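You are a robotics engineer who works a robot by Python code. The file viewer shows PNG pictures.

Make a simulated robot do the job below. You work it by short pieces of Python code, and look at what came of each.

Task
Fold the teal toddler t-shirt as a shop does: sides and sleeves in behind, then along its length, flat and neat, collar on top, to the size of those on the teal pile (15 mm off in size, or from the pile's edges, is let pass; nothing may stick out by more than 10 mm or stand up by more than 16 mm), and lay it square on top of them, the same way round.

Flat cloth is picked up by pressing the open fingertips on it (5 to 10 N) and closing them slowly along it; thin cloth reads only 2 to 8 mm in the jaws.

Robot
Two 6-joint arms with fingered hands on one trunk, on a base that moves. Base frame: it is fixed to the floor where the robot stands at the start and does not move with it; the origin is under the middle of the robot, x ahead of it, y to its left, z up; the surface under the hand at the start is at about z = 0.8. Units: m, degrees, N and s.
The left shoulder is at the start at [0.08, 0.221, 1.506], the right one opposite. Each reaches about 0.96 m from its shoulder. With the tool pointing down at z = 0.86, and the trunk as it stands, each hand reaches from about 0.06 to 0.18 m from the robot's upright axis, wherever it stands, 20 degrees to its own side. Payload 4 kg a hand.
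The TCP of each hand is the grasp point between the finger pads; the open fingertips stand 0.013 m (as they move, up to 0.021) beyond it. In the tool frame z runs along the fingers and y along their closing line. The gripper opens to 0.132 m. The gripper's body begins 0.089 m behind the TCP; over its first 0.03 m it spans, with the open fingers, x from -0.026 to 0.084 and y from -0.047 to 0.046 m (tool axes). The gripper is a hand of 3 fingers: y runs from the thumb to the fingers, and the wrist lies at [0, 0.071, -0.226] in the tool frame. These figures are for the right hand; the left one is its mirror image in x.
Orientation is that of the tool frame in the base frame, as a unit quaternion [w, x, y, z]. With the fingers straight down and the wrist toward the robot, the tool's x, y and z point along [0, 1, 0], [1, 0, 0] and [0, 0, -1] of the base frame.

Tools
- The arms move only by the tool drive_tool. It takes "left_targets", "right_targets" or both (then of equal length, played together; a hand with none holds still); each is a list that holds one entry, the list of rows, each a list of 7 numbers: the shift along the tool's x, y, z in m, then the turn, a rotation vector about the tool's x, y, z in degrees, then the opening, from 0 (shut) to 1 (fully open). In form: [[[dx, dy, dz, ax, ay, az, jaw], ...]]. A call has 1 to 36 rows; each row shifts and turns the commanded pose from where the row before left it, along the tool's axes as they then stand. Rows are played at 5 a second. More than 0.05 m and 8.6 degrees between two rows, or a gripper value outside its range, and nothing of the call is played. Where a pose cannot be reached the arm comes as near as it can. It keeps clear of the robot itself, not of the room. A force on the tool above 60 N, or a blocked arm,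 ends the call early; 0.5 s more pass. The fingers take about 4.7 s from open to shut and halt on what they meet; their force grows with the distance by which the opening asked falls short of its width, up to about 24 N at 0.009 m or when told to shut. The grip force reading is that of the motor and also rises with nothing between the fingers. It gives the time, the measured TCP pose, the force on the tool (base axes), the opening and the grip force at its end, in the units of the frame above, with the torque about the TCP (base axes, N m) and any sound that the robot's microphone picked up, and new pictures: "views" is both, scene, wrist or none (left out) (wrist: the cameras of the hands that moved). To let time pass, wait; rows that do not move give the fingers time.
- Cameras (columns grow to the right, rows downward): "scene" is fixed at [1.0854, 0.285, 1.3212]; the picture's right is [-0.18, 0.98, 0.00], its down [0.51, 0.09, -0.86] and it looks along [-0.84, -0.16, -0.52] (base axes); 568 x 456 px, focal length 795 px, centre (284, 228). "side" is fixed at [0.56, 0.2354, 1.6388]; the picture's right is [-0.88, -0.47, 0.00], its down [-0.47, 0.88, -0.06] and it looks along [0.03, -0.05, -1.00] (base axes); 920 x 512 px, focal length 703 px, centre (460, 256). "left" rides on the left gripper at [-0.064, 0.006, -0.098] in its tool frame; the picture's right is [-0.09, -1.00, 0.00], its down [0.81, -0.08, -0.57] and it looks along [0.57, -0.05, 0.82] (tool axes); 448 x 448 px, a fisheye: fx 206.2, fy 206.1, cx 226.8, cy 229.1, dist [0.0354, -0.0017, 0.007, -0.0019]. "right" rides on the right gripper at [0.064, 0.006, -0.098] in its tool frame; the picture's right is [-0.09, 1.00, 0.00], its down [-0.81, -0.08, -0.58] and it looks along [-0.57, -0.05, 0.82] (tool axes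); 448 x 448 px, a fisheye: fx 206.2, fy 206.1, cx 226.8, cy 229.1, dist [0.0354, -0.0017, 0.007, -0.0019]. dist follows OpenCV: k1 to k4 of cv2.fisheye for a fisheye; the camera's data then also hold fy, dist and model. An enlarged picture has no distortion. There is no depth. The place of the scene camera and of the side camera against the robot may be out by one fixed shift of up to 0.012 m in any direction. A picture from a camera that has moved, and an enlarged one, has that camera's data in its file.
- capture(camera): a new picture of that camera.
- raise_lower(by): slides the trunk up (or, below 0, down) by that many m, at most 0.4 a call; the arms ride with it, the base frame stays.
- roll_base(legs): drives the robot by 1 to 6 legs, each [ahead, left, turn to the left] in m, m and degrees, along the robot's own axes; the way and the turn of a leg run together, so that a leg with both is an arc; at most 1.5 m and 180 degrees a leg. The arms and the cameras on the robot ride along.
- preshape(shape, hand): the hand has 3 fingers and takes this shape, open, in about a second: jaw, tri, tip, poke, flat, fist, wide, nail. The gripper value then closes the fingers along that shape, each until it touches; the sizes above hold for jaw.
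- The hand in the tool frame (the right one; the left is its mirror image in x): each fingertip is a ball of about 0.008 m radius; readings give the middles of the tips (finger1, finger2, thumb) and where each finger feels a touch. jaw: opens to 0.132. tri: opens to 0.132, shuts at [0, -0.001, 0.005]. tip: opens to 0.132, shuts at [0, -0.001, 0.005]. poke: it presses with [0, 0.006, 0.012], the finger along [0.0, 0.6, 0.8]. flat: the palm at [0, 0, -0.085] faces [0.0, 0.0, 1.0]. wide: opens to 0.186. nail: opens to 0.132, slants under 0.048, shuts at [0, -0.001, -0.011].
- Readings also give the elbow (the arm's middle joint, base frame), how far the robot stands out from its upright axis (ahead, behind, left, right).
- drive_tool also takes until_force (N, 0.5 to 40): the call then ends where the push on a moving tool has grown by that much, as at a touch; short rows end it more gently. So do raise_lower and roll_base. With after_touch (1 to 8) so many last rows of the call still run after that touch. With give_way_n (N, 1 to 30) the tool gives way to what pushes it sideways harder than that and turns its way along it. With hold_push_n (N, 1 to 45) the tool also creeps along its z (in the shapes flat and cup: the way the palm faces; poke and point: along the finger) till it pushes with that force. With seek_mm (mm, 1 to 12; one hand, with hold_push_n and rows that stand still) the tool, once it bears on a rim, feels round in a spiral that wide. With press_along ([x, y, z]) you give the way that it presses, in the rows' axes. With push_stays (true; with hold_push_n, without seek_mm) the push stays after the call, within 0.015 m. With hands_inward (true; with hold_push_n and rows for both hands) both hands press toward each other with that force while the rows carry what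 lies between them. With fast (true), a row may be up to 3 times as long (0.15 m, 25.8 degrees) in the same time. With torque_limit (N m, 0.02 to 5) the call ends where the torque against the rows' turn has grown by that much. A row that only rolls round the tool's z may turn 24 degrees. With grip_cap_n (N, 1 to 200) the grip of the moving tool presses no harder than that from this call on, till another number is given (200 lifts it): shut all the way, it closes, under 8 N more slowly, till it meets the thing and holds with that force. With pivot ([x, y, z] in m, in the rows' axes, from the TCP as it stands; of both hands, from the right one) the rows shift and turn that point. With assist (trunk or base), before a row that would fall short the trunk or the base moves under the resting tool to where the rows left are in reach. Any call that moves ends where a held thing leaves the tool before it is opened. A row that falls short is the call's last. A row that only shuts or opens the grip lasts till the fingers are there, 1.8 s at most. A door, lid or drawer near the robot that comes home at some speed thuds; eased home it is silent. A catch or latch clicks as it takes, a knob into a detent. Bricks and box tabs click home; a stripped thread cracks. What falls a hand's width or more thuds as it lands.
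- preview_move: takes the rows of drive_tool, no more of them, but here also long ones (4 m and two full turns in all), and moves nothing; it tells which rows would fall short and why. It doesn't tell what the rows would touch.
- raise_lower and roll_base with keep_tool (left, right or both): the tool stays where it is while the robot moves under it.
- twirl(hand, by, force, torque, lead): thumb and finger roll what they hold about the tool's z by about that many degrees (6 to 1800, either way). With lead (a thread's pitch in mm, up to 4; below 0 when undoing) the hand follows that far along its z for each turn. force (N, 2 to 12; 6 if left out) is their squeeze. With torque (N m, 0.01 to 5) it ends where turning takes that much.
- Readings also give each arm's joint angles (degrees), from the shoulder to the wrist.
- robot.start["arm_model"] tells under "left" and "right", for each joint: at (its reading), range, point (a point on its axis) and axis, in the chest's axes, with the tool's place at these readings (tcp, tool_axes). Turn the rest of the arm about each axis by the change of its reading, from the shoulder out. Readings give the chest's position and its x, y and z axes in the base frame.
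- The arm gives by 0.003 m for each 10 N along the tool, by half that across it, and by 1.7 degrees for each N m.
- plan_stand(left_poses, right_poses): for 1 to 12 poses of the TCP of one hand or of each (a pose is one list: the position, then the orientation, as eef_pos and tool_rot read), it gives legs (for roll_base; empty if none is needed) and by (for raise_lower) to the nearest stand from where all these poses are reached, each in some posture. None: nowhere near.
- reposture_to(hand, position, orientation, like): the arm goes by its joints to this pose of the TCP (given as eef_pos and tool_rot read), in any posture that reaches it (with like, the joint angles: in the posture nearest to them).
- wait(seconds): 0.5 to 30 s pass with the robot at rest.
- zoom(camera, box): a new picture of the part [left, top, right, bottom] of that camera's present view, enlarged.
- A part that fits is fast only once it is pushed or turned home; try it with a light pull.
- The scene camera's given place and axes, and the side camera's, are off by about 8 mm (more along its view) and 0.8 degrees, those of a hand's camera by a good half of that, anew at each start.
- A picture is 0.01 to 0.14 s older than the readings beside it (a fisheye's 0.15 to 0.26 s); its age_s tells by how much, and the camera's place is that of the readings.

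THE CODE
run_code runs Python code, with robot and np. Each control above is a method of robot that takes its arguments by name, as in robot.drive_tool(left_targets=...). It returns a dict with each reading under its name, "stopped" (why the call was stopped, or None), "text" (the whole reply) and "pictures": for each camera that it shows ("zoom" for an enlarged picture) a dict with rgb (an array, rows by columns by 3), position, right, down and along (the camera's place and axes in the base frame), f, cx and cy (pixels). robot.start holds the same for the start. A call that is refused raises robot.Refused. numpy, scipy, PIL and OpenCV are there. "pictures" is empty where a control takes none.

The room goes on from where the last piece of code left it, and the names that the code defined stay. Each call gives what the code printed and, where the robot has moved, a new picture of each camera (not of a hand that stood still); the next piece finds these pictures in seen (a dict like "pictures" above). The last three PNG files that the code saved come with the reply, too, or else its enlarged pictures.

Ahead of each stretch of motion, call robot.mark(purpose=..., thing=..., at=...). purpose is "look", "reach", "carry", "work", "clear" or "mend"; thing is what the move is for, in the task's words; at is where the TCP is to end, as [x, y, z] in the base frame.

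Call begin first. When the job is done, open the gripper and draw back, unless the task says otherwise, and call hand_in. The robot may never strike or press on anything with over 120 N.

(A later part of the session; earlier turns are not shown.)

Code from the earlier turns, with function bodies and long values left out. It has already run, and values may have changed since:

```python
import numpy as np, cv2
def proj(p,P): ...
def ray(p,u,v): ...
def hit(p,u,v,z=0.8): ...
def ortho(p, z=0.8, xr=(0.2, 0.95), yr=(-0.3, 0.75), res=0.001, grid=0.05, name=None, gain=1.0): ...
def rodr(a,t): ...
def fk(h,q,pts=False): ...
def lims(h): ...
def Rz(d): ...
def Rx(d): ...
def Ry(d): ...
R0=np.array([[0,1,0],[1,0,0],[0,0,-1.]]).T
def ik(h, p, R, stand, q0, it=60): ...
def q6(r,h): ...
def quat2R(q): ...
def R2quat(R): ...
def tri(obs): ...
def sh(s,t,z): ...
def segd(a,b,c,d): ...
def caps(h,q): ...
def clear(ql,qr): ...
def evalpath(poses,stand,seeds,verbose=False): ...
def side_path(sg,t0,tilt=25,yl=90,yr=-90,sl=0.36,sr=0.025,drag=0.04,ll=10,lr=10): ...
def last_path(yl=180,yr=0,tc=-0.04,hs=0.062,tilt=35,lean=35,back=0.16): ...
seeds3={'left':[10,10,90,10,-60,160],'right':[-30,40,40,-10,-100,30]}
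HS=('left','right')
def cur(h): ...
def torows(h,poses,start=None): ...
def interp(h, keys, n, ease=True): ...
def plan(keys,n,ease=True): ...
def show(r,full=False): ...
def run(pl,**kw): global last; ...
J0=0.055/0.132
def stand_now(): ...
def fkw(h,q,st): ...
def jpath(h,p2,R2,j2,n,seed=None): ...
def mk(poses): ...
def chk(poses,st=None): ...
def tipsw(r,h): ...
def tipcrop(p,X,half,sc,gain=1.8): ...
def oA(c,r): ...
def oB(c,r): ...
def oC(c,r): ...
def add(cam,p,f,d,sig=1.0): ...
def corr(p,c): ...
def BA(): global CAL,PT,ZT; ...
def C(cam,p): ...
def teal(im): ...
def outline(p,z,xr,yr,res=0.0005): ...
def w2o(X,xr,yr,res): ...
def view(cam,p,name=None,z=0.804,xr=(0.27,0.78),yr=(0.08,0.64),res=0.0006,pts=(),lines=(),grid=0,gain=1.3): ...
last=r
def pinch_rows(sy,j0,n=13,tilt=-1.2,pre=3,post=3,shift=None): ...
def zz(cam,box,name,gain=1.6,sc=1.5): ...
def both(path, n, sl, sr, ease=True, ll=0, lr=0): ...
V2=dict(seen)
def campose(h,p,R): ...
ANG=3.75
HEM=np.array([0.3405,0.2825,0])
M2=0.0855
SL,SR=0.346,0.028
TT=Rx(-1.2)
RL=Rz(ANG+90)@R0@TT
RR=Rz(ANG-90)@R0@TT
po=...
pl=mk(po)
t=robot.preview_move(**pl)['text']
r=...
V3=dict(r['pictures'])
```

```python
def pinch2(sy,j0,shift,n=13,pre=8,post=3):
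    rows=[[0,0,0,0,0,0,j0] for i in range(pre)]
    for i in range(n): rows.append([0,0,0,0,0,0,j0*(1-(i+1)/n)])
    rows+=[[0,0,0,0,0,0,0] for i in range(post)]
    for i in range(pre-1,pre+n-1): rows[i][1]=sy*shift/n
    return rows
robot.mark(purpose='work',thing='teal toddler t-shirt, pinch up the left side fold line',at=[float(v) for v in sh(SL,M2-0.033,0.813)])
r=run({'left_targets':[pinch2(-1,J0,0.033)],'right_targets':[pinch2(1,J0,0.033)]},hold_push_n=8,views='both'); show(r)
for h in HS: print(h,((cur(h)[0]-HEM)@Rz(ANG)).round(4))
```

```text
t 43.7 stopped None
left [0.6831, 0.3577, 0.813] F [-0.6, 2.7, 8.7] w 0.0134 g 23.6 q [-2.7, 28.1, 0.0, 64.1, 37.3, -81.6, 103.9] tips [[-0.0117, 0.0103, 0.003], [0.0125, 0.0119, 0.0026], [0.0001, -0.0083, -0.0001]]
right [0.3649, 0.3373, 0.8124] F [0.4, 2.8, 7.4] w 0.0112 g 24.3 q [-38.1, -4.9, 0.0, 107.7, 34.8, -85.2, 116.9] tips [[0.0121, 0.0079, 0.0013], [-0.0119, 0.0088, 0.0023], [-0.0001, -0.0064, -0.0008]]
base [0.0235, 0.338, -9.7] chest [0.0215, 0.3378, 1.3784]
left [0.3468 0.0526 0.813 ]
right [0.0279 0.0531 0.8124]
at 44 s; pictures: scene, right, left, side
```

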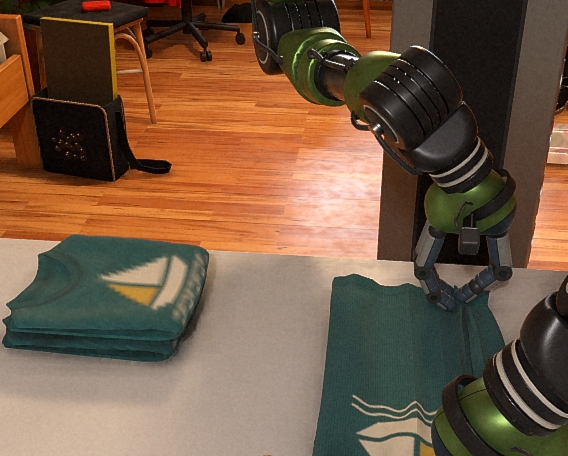

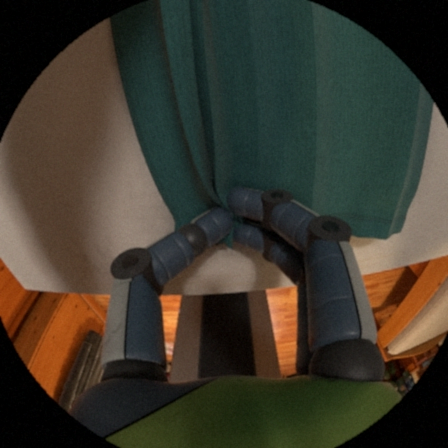

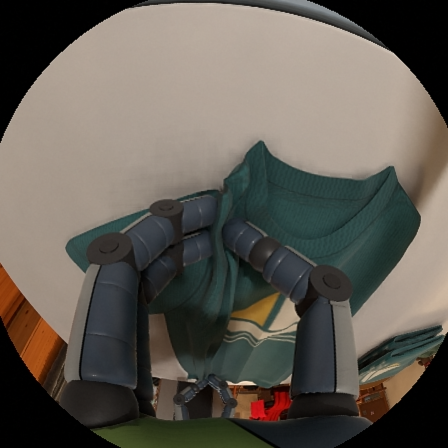

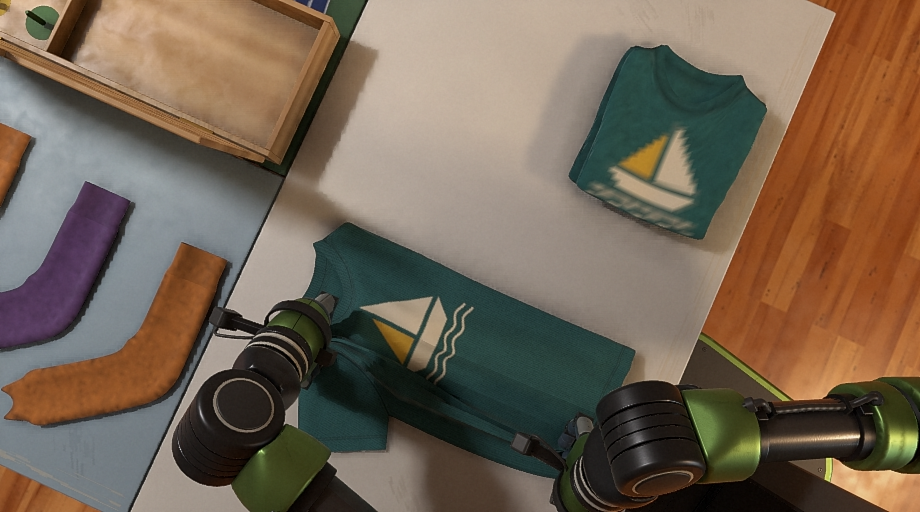

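```python
show(last)
zz('right',[130,100,310,280],'a.png',2.2,1.6);zz('left',[140,130,310,330],'b.png',2.2,1.6);zz('scene',[390,240,530,400],'c.png',2,1.5)
```

```text
t 43.7 stopped None
left [0.6831, 0.3577, 0.813] F [-0.6, 2.7, 8.7] w 0.0134 g 23.6 q [-2.7, 28.1, 0.0, 64.1, 37.3, -81.6, 103.9] tips [[-0.0117, 0.0103, 0.003], [0.0125, 0.0119, 0.0026], [0.0001, -0.0083, -0.0001]]
right [0.3649, 0.3373, 0.8124] F [0.4, 2.8, 7.4] w 0.0112 g 24.3 q [-38.1, -4.9, 0.0, 107.7, 34.8, -85.2, 116.9] tips [[0.0121, 0.0079, 0.0013], [-0.0119, 0.0088, 0.0023], [-0.0001, -0.0064, -0.0008]]
base [0.0235, 0.338, -9.7] chest [0.0215, 0.3378, 1.3784]
at 44 s; pictures: a.png, b.png, c.png
```

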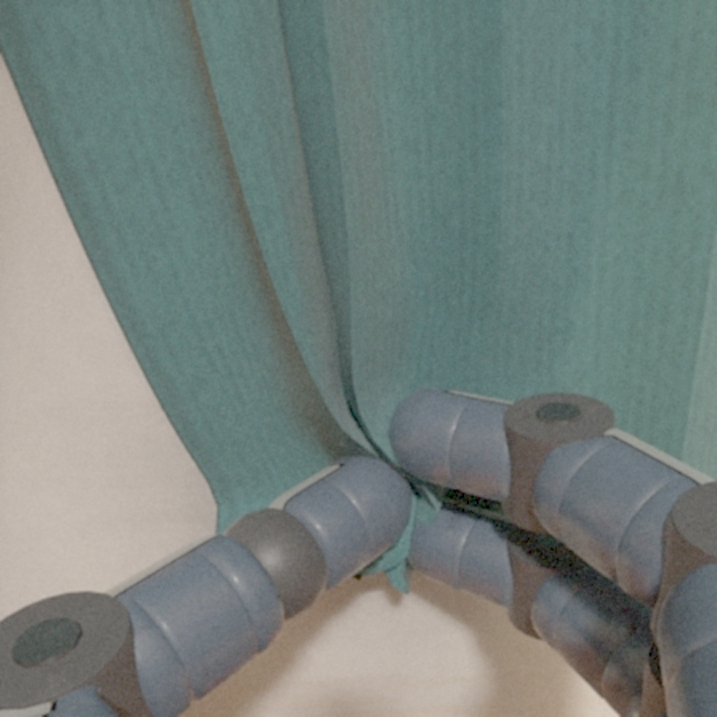

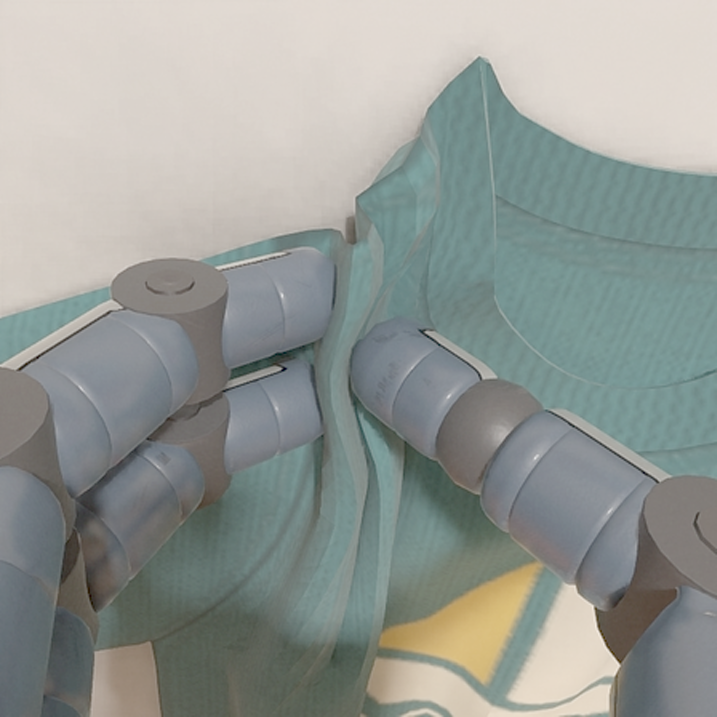

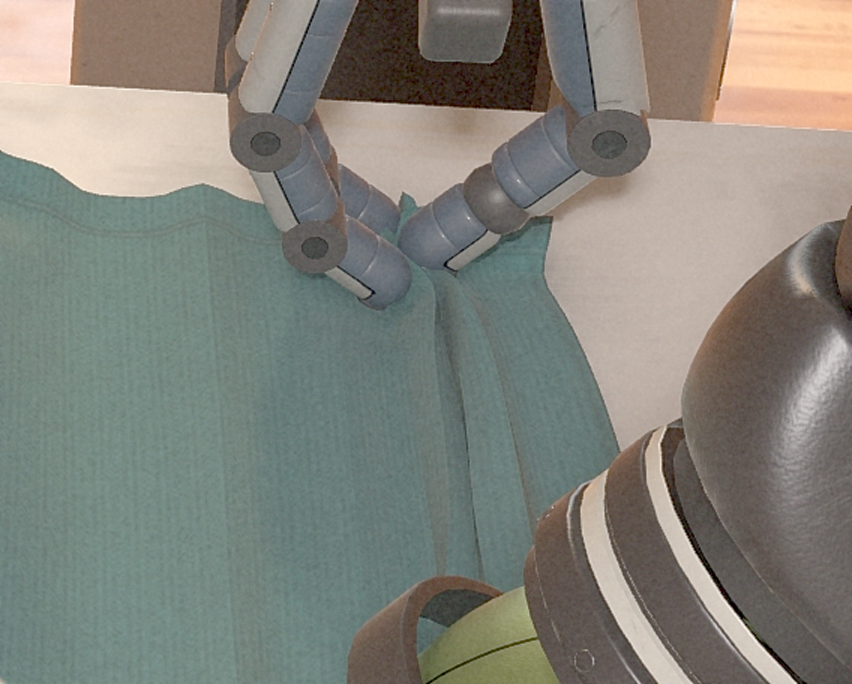

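```python
po=both([(0.036,0.842,0,0,0),(0.0,0.88,0,0,0),(-0.036,0.917,0,0,0),(-0.068,0.951,0,0,0)],15,SL+0.002,SR-0.001)
pl=mk(po); t=robot.preview_move(**pl)['text']; print(t)
if 'every row' in t:
    robot.mark(purpose='work',thing='teal toddler t-shirt, fold the left side and sleeve in behind',at=[float(v) for v in sh(SL,0.058,0.823)])
    r=run(pl,views='both'); show(r)
```

```text
left max step 0.019 m 0.4 deg min z 0.817
right max step 0.018 m 0.3 deg min z 0.817
every row is in reach
left fingertips at the last pose, as now bent (base frame): [[0.703, 0.248, 0.944], [0.679, 0.248, 0.944], [0.692, 0.229, 0.947]]
right fingertips at the last pose, as now bent (base frame): [[0.384, 0.208, 0.945], [0.361, 0.206, 0.944], [0.372, 0.221, 0.947]]
t 47.3 stopped None
left [0.6916, 0.2368, 0.9476] F [-0.7, 0.9, 0.4] w 0.0129 g 23.6 q [-13.4, 37.5, 0.0, 70.7, 34.8, -87.8, 121.9] tips [[-0.0117, 0.0103, 0.003], [0.0117, 0.0105, 0.0023], [0.0003, -0.0079, 0.0012]]
right [0.3714, 0.2152, 0.9473] F [0.0, 0.1, 0.0] w 0.0084 g 24.3 q [-17.0, -3.3, 0.0, 129.7, 44.8, -115.1, 117.4] tips [[0.0127, 0.0082, 0.003], [-0.0119, 0.0088, 0.0023], [0.0, -0.0053, -0.0004]]
base [0.0235, 0.338, -9.7] chest [0.0235, 0.3365, 1.3783]
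at 47 s; pictures: scene, right, left, side
```

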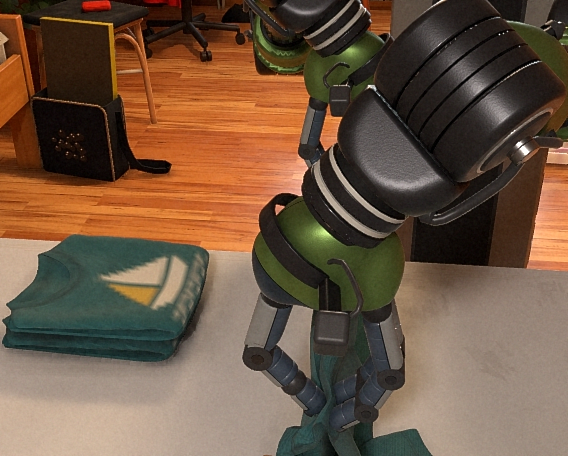

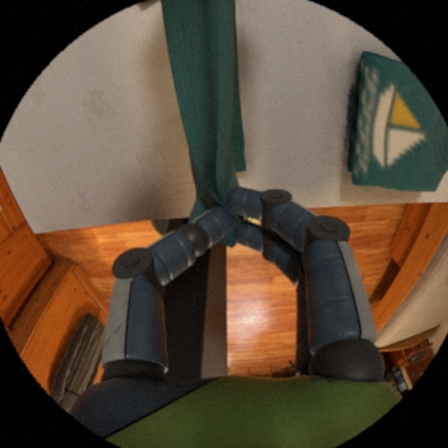

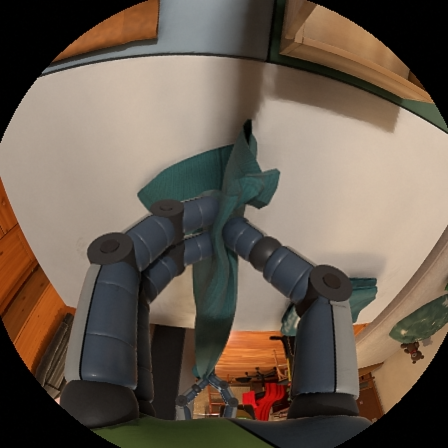

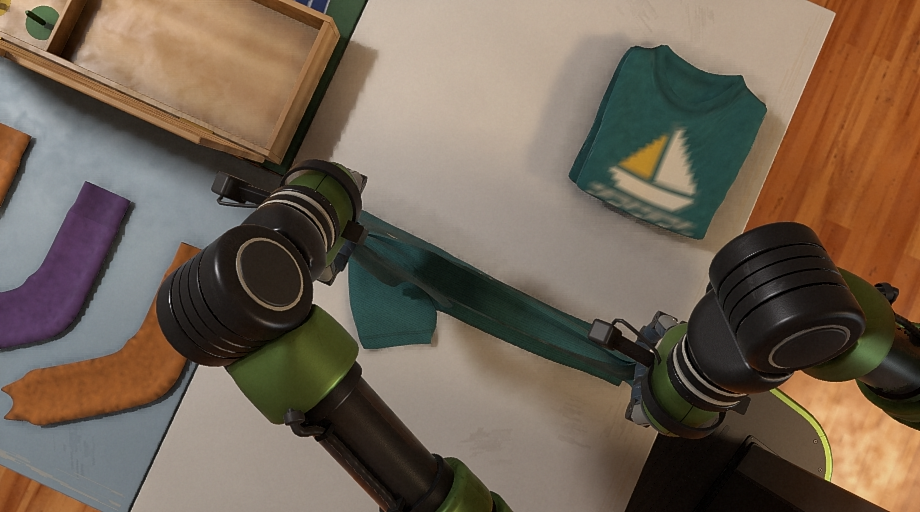

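```python
V4=dict(r['pictures'])
V4['sz']=zz('side',[320,190,660,410],'a.png',2.2,1.2);zz('left',[120,100,320,400],'b.png',2.2,1.8);zz('scene',[250,300,450,456],'c.png',2.2,1.5)
for h in HS: print(h,((cur(h)[0]-HEM)@Rz(ANG)).round(4))
```

```text
left [ 0.3474 -0.0686  0.9476]
right [ 0.0264 -0.0692  0.9473]
at 48 s; pictures: a.png, b.png, c.png
```

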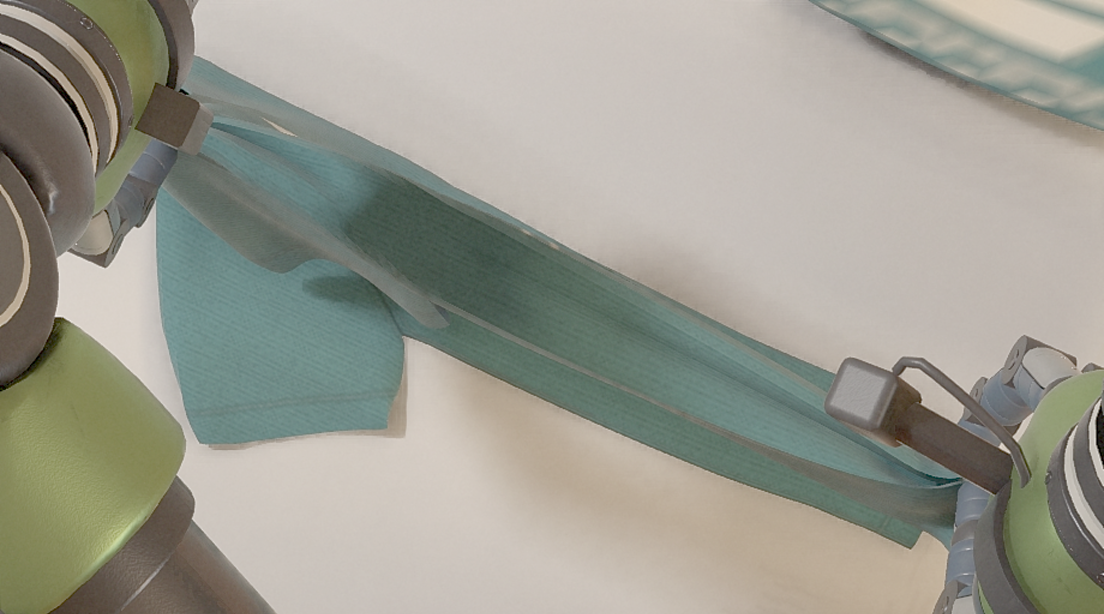

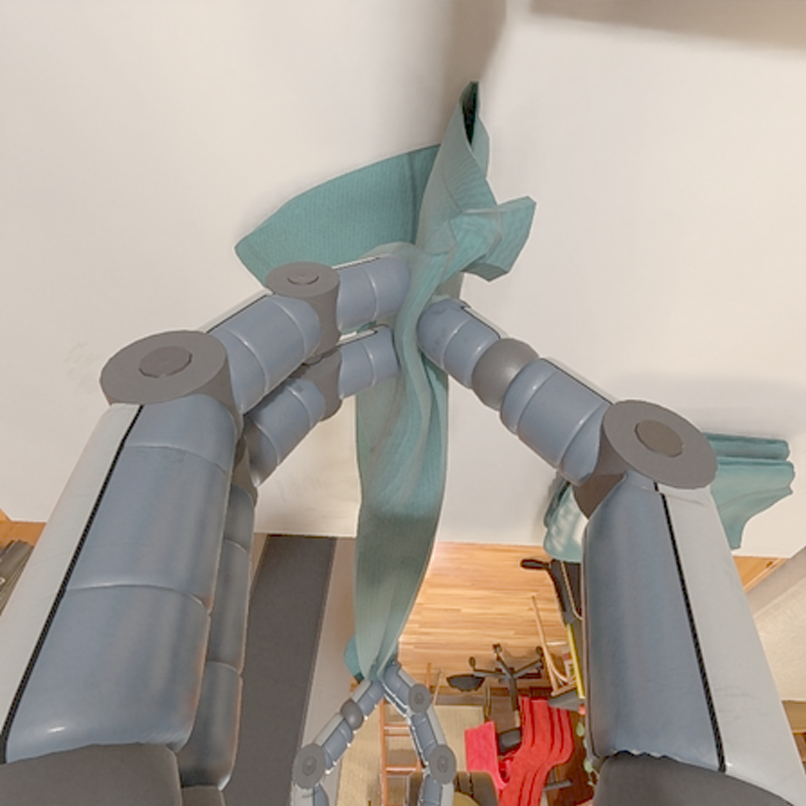

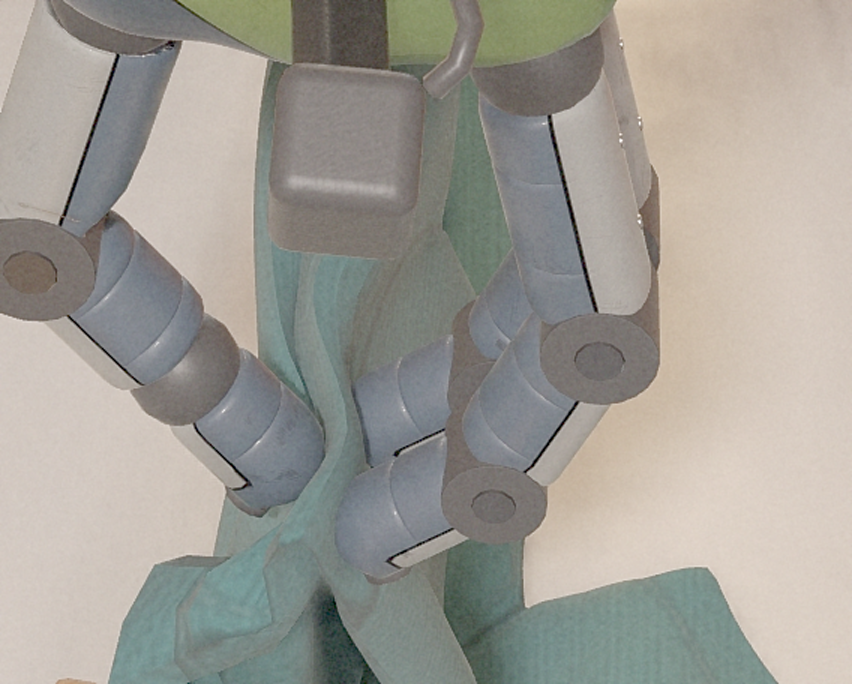

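```python
p=C('side',V4['sz'])
def st_(X): return ((X-HEM)@Rz(ANG)).round(4)
for nm,(u,v),z in [('sleeve2 tip',(283,272),0.818),('shadow tip',(303,290),0.808),('sleeve2 low',(447,325),0.865),('flap2 edge mid',(690,420),0.895),('flap2 hem',(945,545),0.91),('sleeve1 tip',(200,443),0.804),('sleeve1 low',(388,429),0.806),('armpit1',(405,337),0.804),('flap1 hem',(910,548),0.804),('foot sh',(197,57),0.82),('foot hem',(820,370),0.815),('crest mid',(600,275),0.945)]:
    print(nm,st_(hit(p,u/1.2,v/1.2,z)))
```

```text
sleeve2 tip [ 0.2886 -0.0356  0.818 ]
shadow tip [ 0.2789 -0.0319  0.808 ]
sleeve2 low [ 0.2179 -0.0441  0.865 ]
flap2 edge mid [ 0.1211 -0.0492  0.895 ]
flap2 hem [ 0.0208 -0.0456  0.91  ]
sleeve1 tip [0.2923 0.0437 0.804 ]
sleeve1 low [0.2231 0.0064 0.806 ]
armpit1 [ 0.2322 -0.0312  0.804 ]
flap1 hem [ 0.0051 -0.0366  0.804 ]
foot sh [ 0.3574 -0.1022  0.82  ]
foot hem [ 0.0704 -0.0886  0.815 ]
crest mid [ 0.1759 -0.083   0.945 ]
at 48 s; pictures: none, as the robot has not moved
```

```python
po=both([(-0.040,0.929,-2,0,0.3),(-0.011,0.891,-6,0,0.5),(0.013,0.856,-11,0,0.5),(0.038,0.836,-16,0,0.3),(0.061,0.8255,-20,0,0)],19,SL+0.003,SR-0.001,ll=0,lr=2)
pl=mk(po); t=robot.preview_move(**pl)['text']; print(t)
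if 'every row' in t:
    r=run(pl,views='both'); show(r)
    zz('side',[280,200,660,460],'a.png',2.2,1.2);zz('left',[140,110,400,400],'b.png',2.2,1.8);zz('right',[120,40,400,290],'c.png',2.2,1.8)
```

```text
left max step 0.016 m 1.6 deg min z 0.826
right max step 0.016 m 1.6 deg min z 0.826
every row is in reach
left fingertips at the last pose, as now bent (base frame): [[0.696, 0.375, 0.818], [0.672, 0.374, 0.818], [0.685, 0.358, 0.826]]
right fingertips at the last pose, as now bent (base frame): [[0.377, 0.338, 0.826], [0.353, 0.335, 0.826], [0.364, 0.35, 0.824]]
t 52.2 stopped None
left [0.6849, 0.3663, 0.8247] F [-0.4, 1.4, 0.9] w 0.0123 g 23.9 q [6.4, 25.6, 0.0, 63.5, 60.1, -83.4, 92.6] tips [[-0.0117, 0.0103, 0.003], [0.0117, 0.0105, 0.0023], [0.0003, -0.0079, 0.0012]]
right [0.3643, 0.346, 0.826] F [0.0, -0.8, -0.6] w 0.0084 g 23.5 q [-49.5, 1.9, 0.0, 104.2, 16.1, -93.6, 128.7] tips [[0.0127, 0.0082, 0.003], [-0.0119, 0.0088, 0.0023], [0.0, -0.0053, -0.0004]]
base [0.0235, 0.338, -9.7] chest [0.0233, 0.3377, 1.3783]
at 53 s; pictures: scene, right, left, side, a.png, b.png, c.png
```

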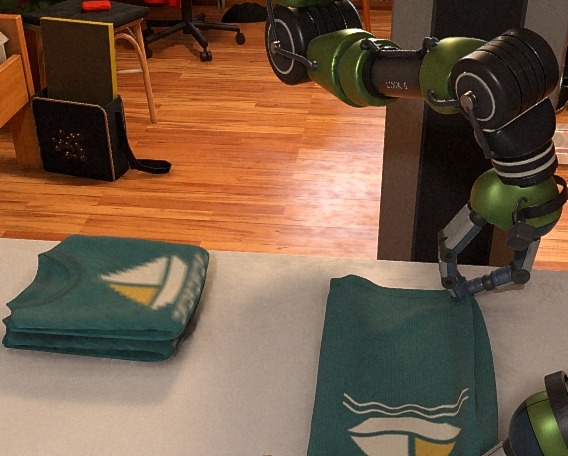

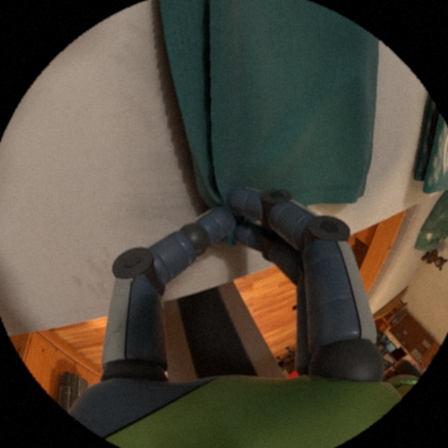

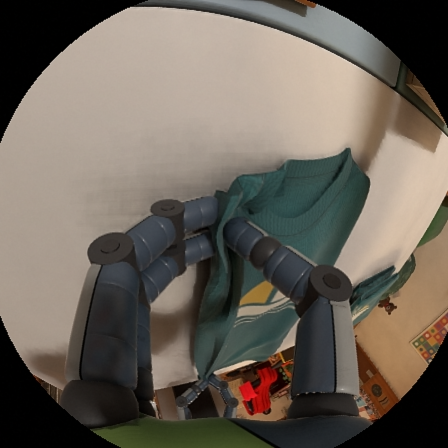

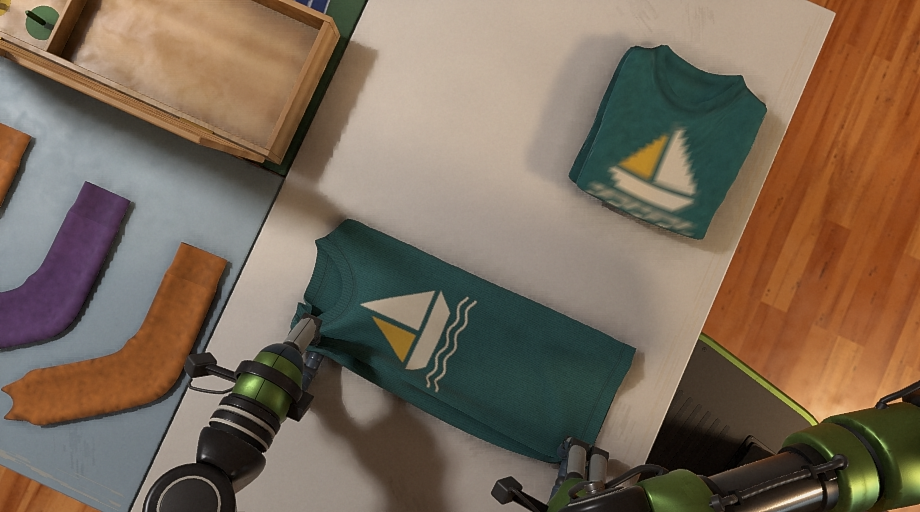

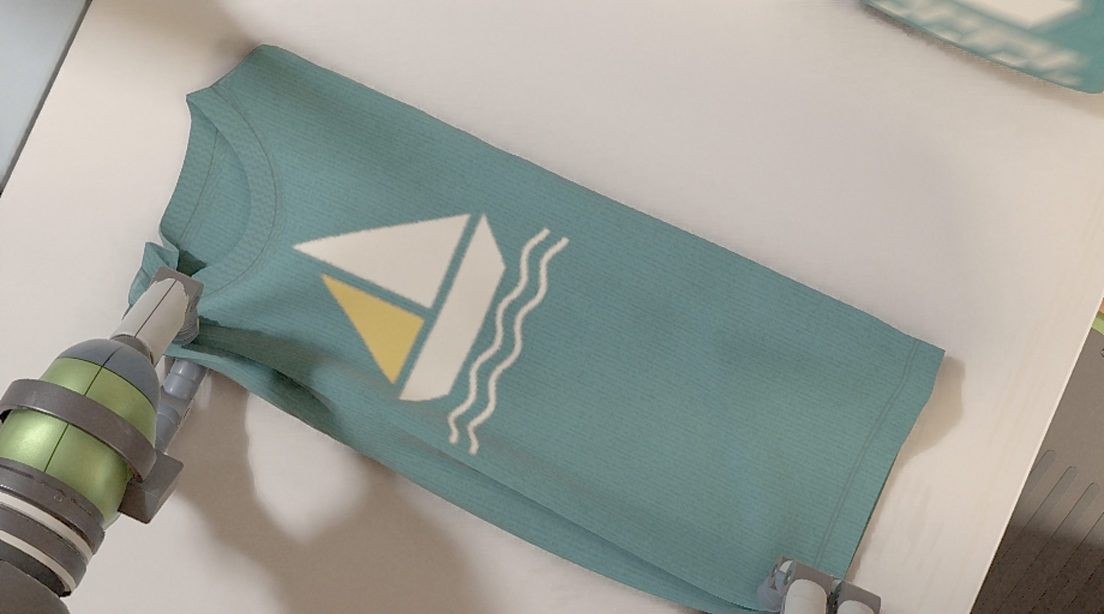

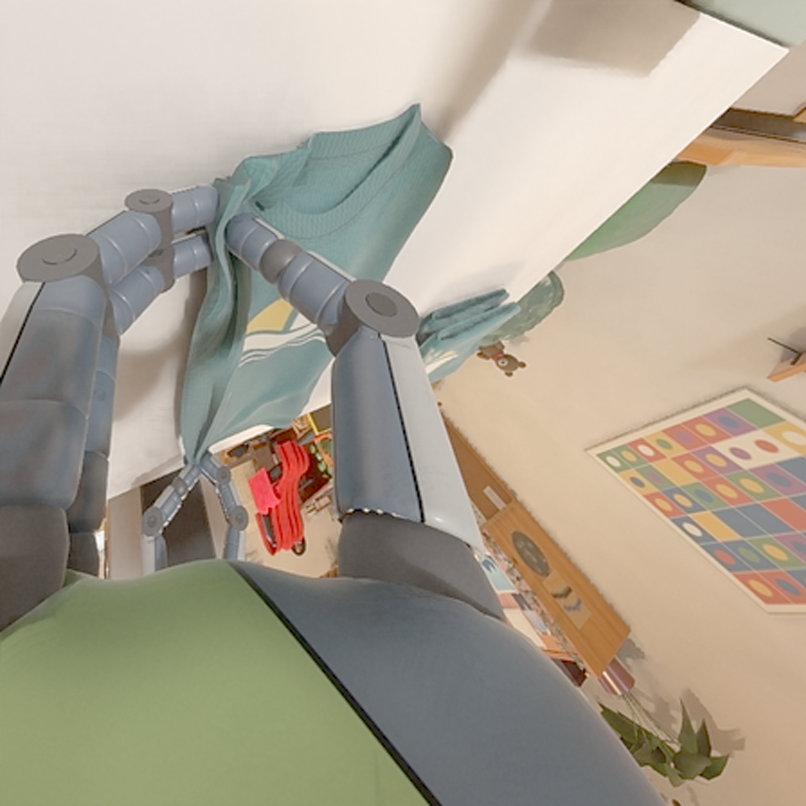

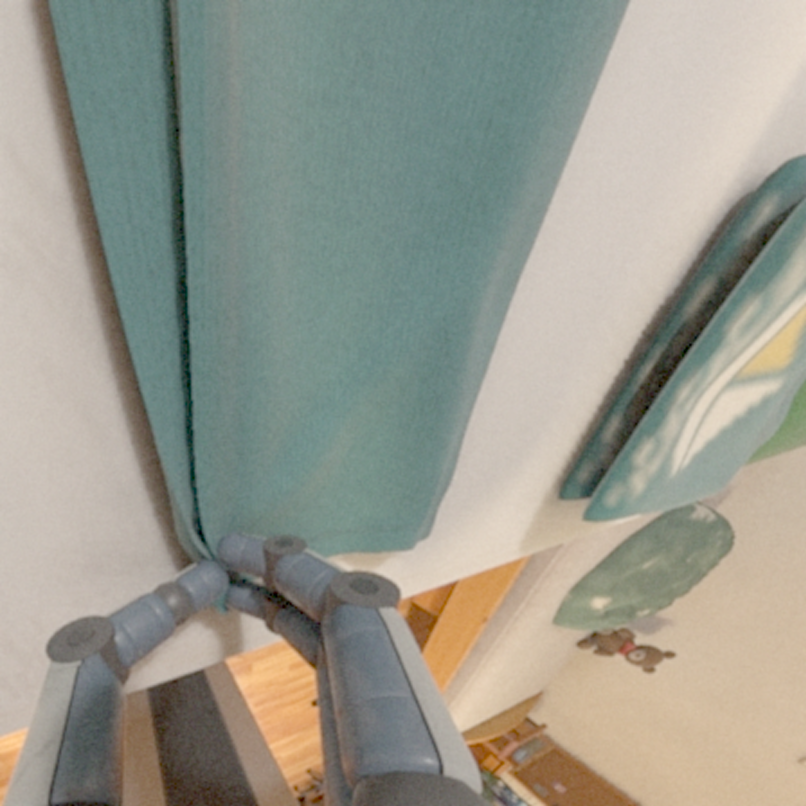

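```python
robot.mark(purpose='clear',thing='teal toddler t-shirt, left side fold',at=[float(v) for v in sh(SL,0.06,0.92)])
po=both([(0.070,0.826,-18,0.15,0),(0.081,0.827,-14,0.31,0),(0.094,0.833,-8,0.40,0),(0.092,0.865,-3,J0,0),(0.06,0.925,0,J0,0)],15,SL+0.003,SR-0.001,ease=False)
pl=mk(po); t=robot.preview_move(**pl)['text']; print(t)
if 'every row' in t:
    r=run(pl,views='both'); show(r)
    V5=dict(r['pictures']); V5['sz']=zz('side',[270,200,660,490],'a.png',2.0,1.2); V5['cz']=zz('scene',[290,250,540,456],'b.png',2.0,1.6)
    lines=[[sh(0,t_,0),sh(0.41,t_,0)] for t_ in(-0.086,0,0.085)]+[[sh(s_,-0.1,0),sh(s_,0.1,0)] for s_ in(0,0.195,0.402)]
    view('side',V5['sz'],'c.png',xr=(0.30,0.78),yr=(0.16,0.44),res=0.0005,gain=1.7,z=0.813,lines=lines)
```

```text
left max step 0.028 m 2.0 deg min z 0.825
right max step 0.028 m 2.0 deg min z 0.826
every row is in reach
left fingertips at the last pose, as now bent (base frame): [[0.696, 0.376, 0.922], [0.672, 0.374, 0.922], [0.686, 0.357, 0.924]]
right fingertips at the last pose, as now bent (base frame): [[0.376, 0.336, 0.922], [0.352, 0.334, 0.922], [0.363, 0.349, 0.925]]
t 56.6 stopped None
left [0.6848, 0.3651, 0.9249] F [-0.3, 1.5, 0.3] w 0.0538 g 0.1 q [-1.3, 29.5, 0.0, 80.5, 38.9, -96.2, 114.0] tips [[-0.0118, 0.0344, 0.0051], [0.0118, 0.0348, 0.0052], [-0.0001, -0.036, 0.0041]]
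right [0.3629, 0.3437, 0.9254] F [0.0, 0.0, -0.3] w 0.0543 g 0.2 q [-38.6, -0.2, 0.0, 122.2, 36.2, -100.1, 128.8] tips [[0.0122, 0.0359, 0.0053], [-0.012, 0.0359, 0.0059], [0.0, -0.0362, 0.0039]]
base [0.0235, 0.338, -9.7] chest [0.0234, 0.3372, 1.3783]
at 57 s; pictures: scene, right, left, side, a.png, b.png, c.png
```

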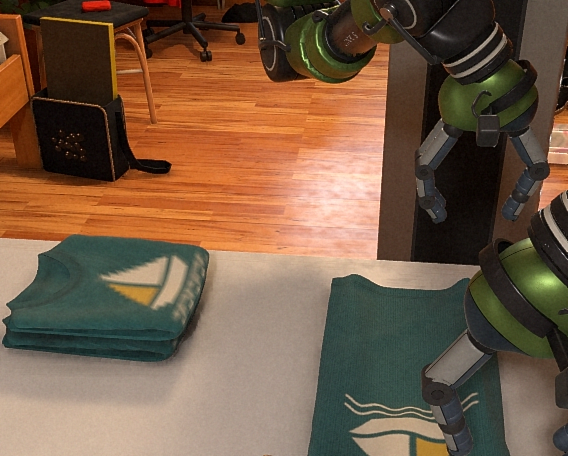

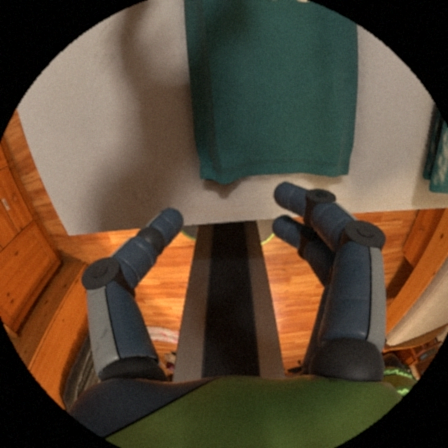

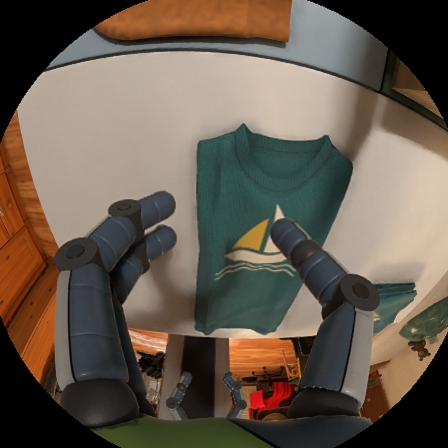

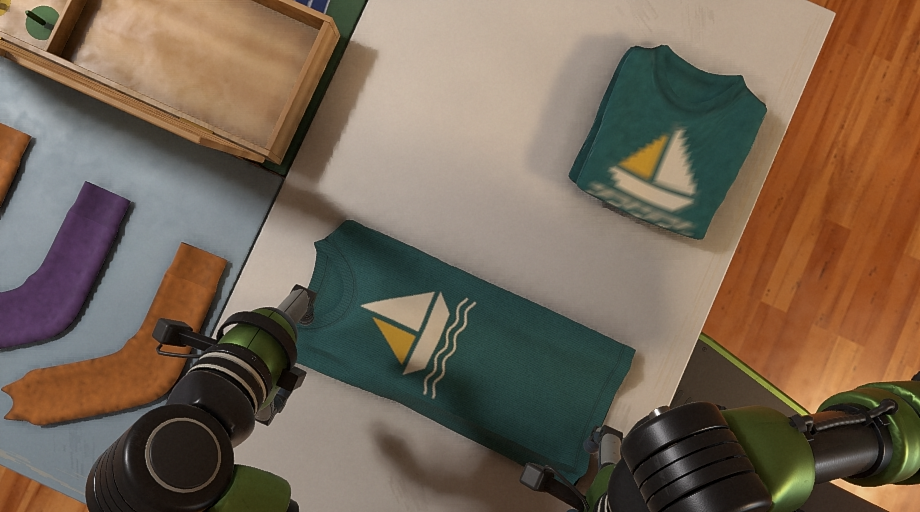

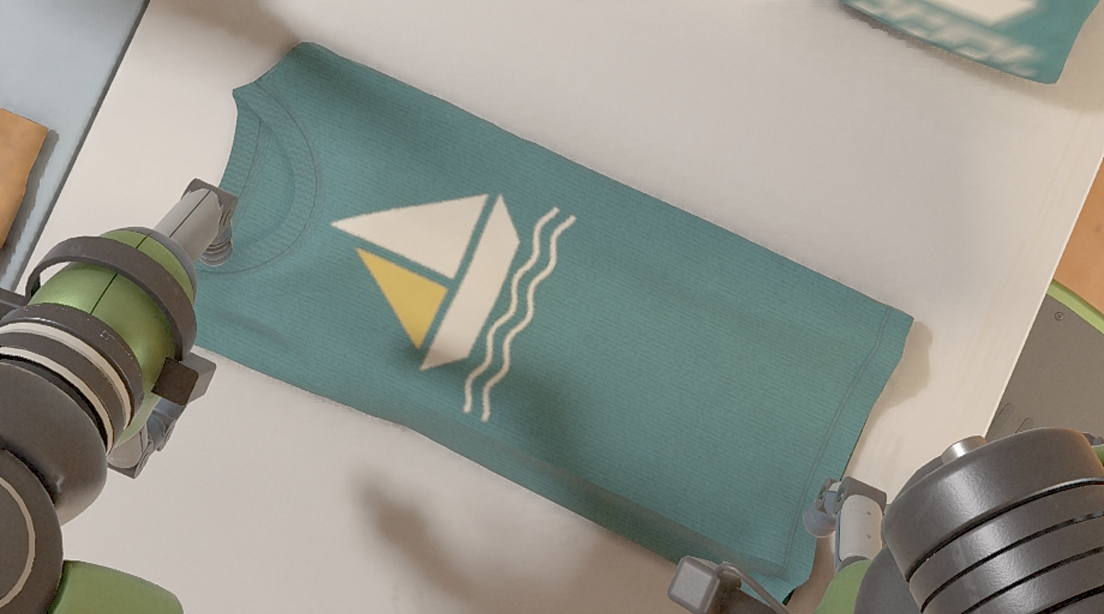

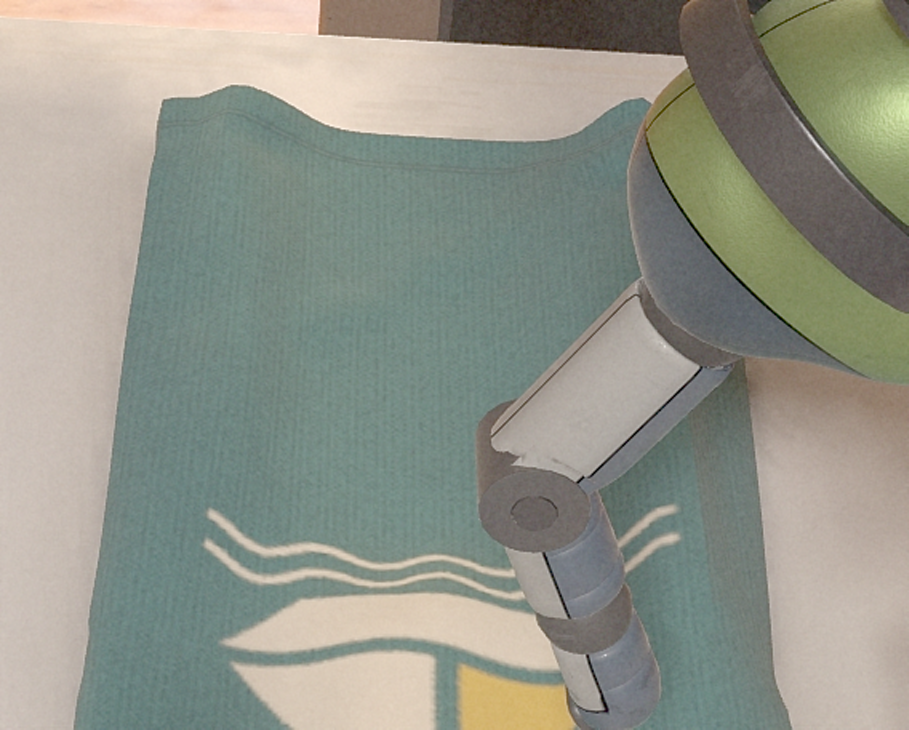

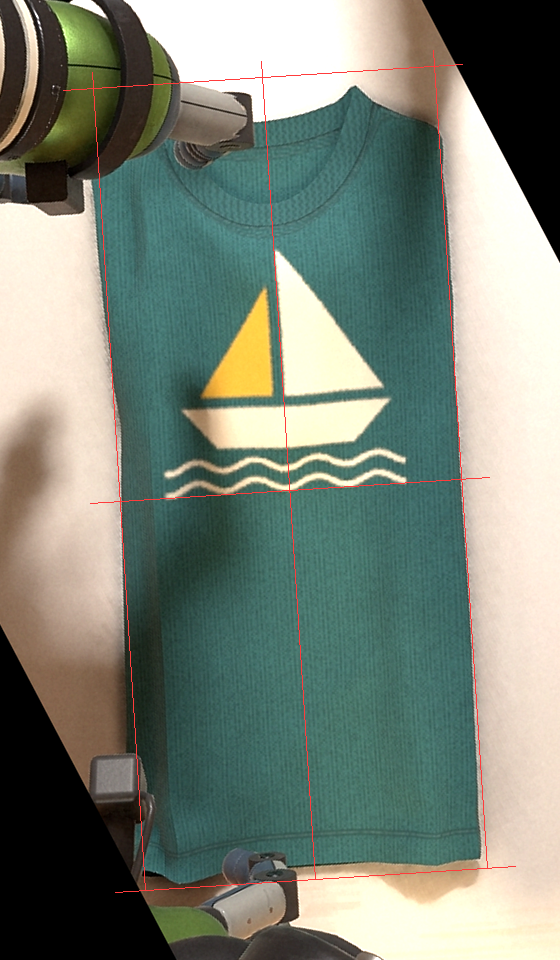

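```python
SM=0.195; HSP=0.062
PANG=-86.0; PFOLD=np.array([0.4225,0.0615,0])   # middle of the pile's fold edge; PANG = way to its collar
def pl_(a,b,z): return PFOLD+Rz(PANG)@np.array([a,b,0])+np.array([0,0,z])
def pair(c,yaw,tl,hs=None,spl=0,lean=0):
    # c: middle; yaw: way to the collar; tl: tips lean toward the collar; spl: hands splayed
    hs=HSP if hs is None else hs; F=Rz(yaw); c=np.array(c,float)
    return {'left':(c+F@[0,hs,0],F@Ry(-tl)@Rx(-spl+lean)@Rz(180)@R0),'right':(c+F@[0,-hs,0],F@Ry(-tl)@Rx(spl+lean)@R0)}
G=[pair(sh(SM,0,0.87),ANG,12),pair(sh(SM,0,0.825),ANG,0),pair(sh(SM+0.04,0,0.815),ANG,0),pair(sh(SM+0.085,0,0.865),ANG,18),pair(sh(SM+0.125,0,0.915),ANG,32)]
def carry(dz):
    return [pair(sh(SM+0.125,0,0.915+dz),ANG,32),pair((0.58,0.2,1.025),-20,22),pair((0.51,0.07,1.025),-50,10),pair((0.455,-0.06,1.025),-75,3),pair(pl_(0.195,0,1.015),PANG,0),pair(pl_(0.115,0,0.93),PANG,10),pair(pl_(0.03,0,0.865),PANG,22),pair(pl_(-0.005,0,0.875),PANG,10),pair(pl_(0,0,0.95),PANG,0)]
res=[]
for x in [-0.04,0.0,0.04]:
 for y in [-0.08,-0.04,0,0.04]:
  for hd in [6,12,18,24]:
   g={z1:evalpath(G,(x,y,hd,z1),seeds3)[0] for z1 in (1.38,1.42,1.46)}
   z1=max(g,key=g.get)
   if g[z1]<-5: continue
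   c={z2:evalpath(carry(min(z2-z1,0.11)),(x,y,hd,z2),seeds3)[0] for z2 in (1.5,1.54,1.58)}
   z2=max(c,key=c.get); res.append((min(g[z1],c[z2]),g[z1],c[z2],x,y,hd,z1,z2))
res.sort(key=lambda r:-r[0])
for q in res[:12]: print(np.round(q,2))
b=res[0]; evalpath(G,b[3:7],seeds3,True); evalpath(carry(min(b[7]-b[6],0.11)),b[3:6]+(b[7],),seeds3,True)
```

```text
[ 0.34  0.34  1.55  0.04  0.04 24.    1.46  1.58]
[-13.   3.  92.   8. -43. 170.] [ -21.   21.   73.   20. -114.   46.] 0.005
[-14.  10.  78.   6. -49. 172.] [ -18.   30.   48.   25. -110.   40.] 0.005
[-14.  17.  66.   5. -44. 172.] [ -16.   42.   25.   23. -100.   33.] 0.005
[-14.  13.  75.  10. -31. 168.] [ -17.   29.   58.   14. -105.   39.] 0.005
[-14.  12.  78.  18. -20. 161.] [ -18.   26.   70.    5. -103.   40.] 0.005
[-14.  13.  76.  19. -18. 160.] [ -18.   26.   69.    5. -101.   39.] 0.005
[-19.   9.  86.  34. -41. 140.] [ -15.    9.   95.   17. -112.   65.] 0.005
[-34.  14.  84.  35. -60. 133.] [  -2.  -10.  116.   31. -110.   86.] 0.005
[-51.  23.  72.  34. -67. 127.] [  25.  -27.  127.   37. -108.   84.] 0.005
[-59.  33.  56.  34. -65. 121.] [  48.  -29.  127.   38. -113.   73.] 0.005
[-49.  23.  54.  51. -60.  99.] [ 10. -31. 115.  30. -80.  95.] 0.005
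[-35.  24.  36.  71. -64.  68.] [-24. -19.  96.  14. -65. 129.] 0.005
[-36.  18.  51.  54. -65.  84.] [-21. -21.  99.  26. -60. 122.] 0.005
[-41.  16.  72.  39. -75. 105.] [-11. -28. 115.  36. -68. 113.] 0.005
at 57 s; pictures: none, as the robot has not moved
```

```python
def pair(c,yaw,tl,hs=None,dl=0,dr=0,lean=0):
    hs=HSP if hs is None else hs; F=Rz(yaw); c=np.array(c,float)
    return {'left':(c+F@[0,hs,0],F@Ry(-tl)@Rx(lean)@Rz(180+dl)@R0),'right':(c+F@[0,-hs,0],F@Ry(-tl)@Rx(lean)@Rz(dr)@R0)}
def mkG(**k): return [pair(sh(SM,0,0.87),ANG,14,**k),pair(sh(SM,0,0.828),ANG,0,**k),pair(sh(SM+0.04,0,0.815),ANG,0,**k),pair(sh(SM+0.085,0,0.865),ANG,18,**k),pair(sh(SM+0.125,0,0.915),ANG,32,**k)]
def carry(dz,**k):
    return [pair(sh(SM+0.125,0,0.915+dz),ANG,32,**k),pair((0.58,0.2,1.025),-20,22,**k),pair((0.51,0.07,1.025),-50,10,**k),pair((0.455,-0.06,1.025),-75,0,**k),pair(pl_(0.195,0,1.012),PANG,-5,**k),pair(pl_(0.115,0,0.93),PANG,8,**k),pair(pl_(0.03,0,0.865),PANG,20,**k),pair(pl_(-0.005,0,0.875),PANG,10,**k),pair(pl_(0,0,0.95),PANG,0,**k)]
for k in (dict(),dict(dl=-5,dr=-3)):
  res=[];G=mkG(**k)
  for x in [0.0,0.025,0.05]:
   for y in [-0.03,0,0.03,0.06]:
    for hd in [18,24,30,36]:
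     g={z1:evalpath(G,(x,y,hd,z1),seeds3)[0] for z1 in (1.44,1.47,1.50)}
     z1=max(g,key=g.get)
     if g[z1]<-3: continue
     z2=min(1.585,z1+0.11); c=evalpath(carry(z2-z1,**k),(x,y,hd,z2),seeds3)[0]
     res.append((min(g[z1],c),g[z1],c,x,y,hd,z1,z2))
  res.sort(key=lambda r:-r[0]); print(k)
  for q in res[:8]: print(np.round(q,3).tolist())
```

```text
{}
[1.032, 5.067, 1.032, 0.05, 0.0, 30.0, 1.47, 1.58]
[0.953, 2.947, 0.953, 0.05, -0.03, 30.0, 1.44, 1.55]
[0.0, 1.45, 0.0, 0.025, -0.03, 36.0, 1.44, 1.55]
[-2.381, -2.381, 0.342, 0.05, 0.0, 24.0, 1.44, 1.55]
[-7.357, 0.399, -7.357, 0.025, 0.03, 24.0, 1.44, 1.55]
[-9.349, -1.999, -9.349, 0.05, 0.03, 24.0, 1.44, 1.55]
[-10.747, -2.639, -10.747, 0.0, 0.0, 36.0, 1.44, 1.55]
[-11.019, 0.923, -11.019, 0.025, 0.0, 30.0, 1.44, 1.55]
{'dl': -5, 'dr': -3}
[2.642, 6.323, 2.642, 0.05, 0.0, 30.0, 1.47, 1.58]
[2.595, 4.178, 2.595, 0.05, -0.03, 30.0, 1.44, 1.55]
[1.951, 3.438, 1.951, 0.05, 0.0, 24.0, 1.44, 1.55]
[0.72, 1.724, 0.72, 0.05, 0.03, 24.0, 1.47, 1.58]
[0.05, 2.09, 0.05, 0.025, 0.0, 30.0, 1.44, 1.55]
[-1.433, -1.433, 1.073, 0.05, 0.03, 18.0, 1.44, 1.55]
[-4.998, 6.996, -4.998, 0.05, -0.03, 36.0, 1.47, 1.58]
[-5.807, 0.0, -5.807, 0.0, 0.06, 24.0, 1.44, 1.55]
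at 57 s; pictures: none, as the robot has not moved
```

```python
k=dict(dl=-3,dr=-2); G=mkG(**k); res=[]
for x in [0.03,0.045,0.06]:
 for y in [-0.03,-0.015,0,0.02,0.04]:
  for hd in [26,30,34]:
   for z1 in (1.45,1.47,1.49):
    res.append((evalpath(G,(x,y,hd,z1),seeds3)[0],x,y,hd,z1))
res.sort(key=lambda r:-r[0])
for q in res[:10]: print(np.round(q,3).tolist())
for hd in (20,12,6,0):
  for z2 in (1.53,1.58):
    print(hd,z2,np.round(evalpath(carry(0.1,**k)[2:],(0.045,-0.005,hd,z2),[{'left':[-20,14,84,35,-60,133],'right':[-2,-10,116,31,-110,86]}][0]),3))
evalpath(G,(0.045,-0.005,30,1.47),seeds3,True)
evalpath(carry(0.1,**k)[2:],(0.045,-0.005,6,1.58),{'left':[-20,14,84,35,-60,133],'right':[-2,-10,116,31,-110,86]},True)
```

```text
[7.885, 0.06, 0.0, 34.0, 1.49]
[7.427, 0.06, 0.02, 30.0, 1.49]
[7.065, 0.06, -0.03, 34.0, 1.47]
[6.538, 0.045, 0.02, 34.0, 1.49]
[6.498, 0.06, 0.04, 26.0, 1.49]
[6.432, 0.06, 0.02, 34.0, 1.49]
[6.136, 0.045, 0.04, 30.0, 1.49]
[6.018, 0.045, -0.015, 34.0, 1.47]
[5.978, 0.06, 0.04, 30.0, 1.49]
[5.832, 0.06, -0.015, 34.0, 1.47]
20 1.53 [2.371 0.005]
20 1.58 [9.578e+00 5.000e-03]
12 1.53 [2.822 0.005]
12 1.58 [9.906e+00 5.000e-03]
6 1.53 [3.189 0.005]
6 1.58 [1.0171e+01 5.0000e-03]
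0 1.53 [3.601 0.005]
0 1.58 [1.0497e+01 5.0000e-03]
[-13.   7.  84.  20. -40. 154.] [ -20.   20.   71.   20. -109.   52.] 0.005
[-14.  16.  70.  13. -47. 159.] [ -16.   31.   46.   28. -106.   44.] 0.005
[-15.  24.  55.  14. -41. 158.] [-13.  48.  12.  25. -92.  35.] 0.006
[-15.  19.  66.  25. -30. 150.] [ -15.   30.   55.   16. -101.   44.] 0.005
[-14.  18.  69.  41. -20. 134.] [ -16.   27.   68.    6. -100.   45.] 0.005
[-10.   1.  99.  38. -68. 127.] [ -27.    3.  101.   31. -105.   93.] 0.005
[-32.  10.  91.  31. -76. 128.] [ -9. -16. 119.  41. -99. 100.] 0.005
[-43.  19.  79.  28. -76. 127.] [  9. -23. 121.  45. -99.  92.] 0.005
[-30.   8.  77.  47. -68. 103.] [-22. -19. 107.  30. -74. 111.] 0.005
[-13.   6.  63.  64. -72.  74.] [-44.  -6.  84.  14. -64. 133.] 0.005
[-13.   4.  72.  52. -74.  83.] [-43.  -7.  87.  23. -59. 129.] 0.005
[-19.   2.  89.  39. -82. 101.] [-37. -13. 104.  32. -66. 124.] 0.005
at 57 s; pictures: none, as the robot has not moved
```

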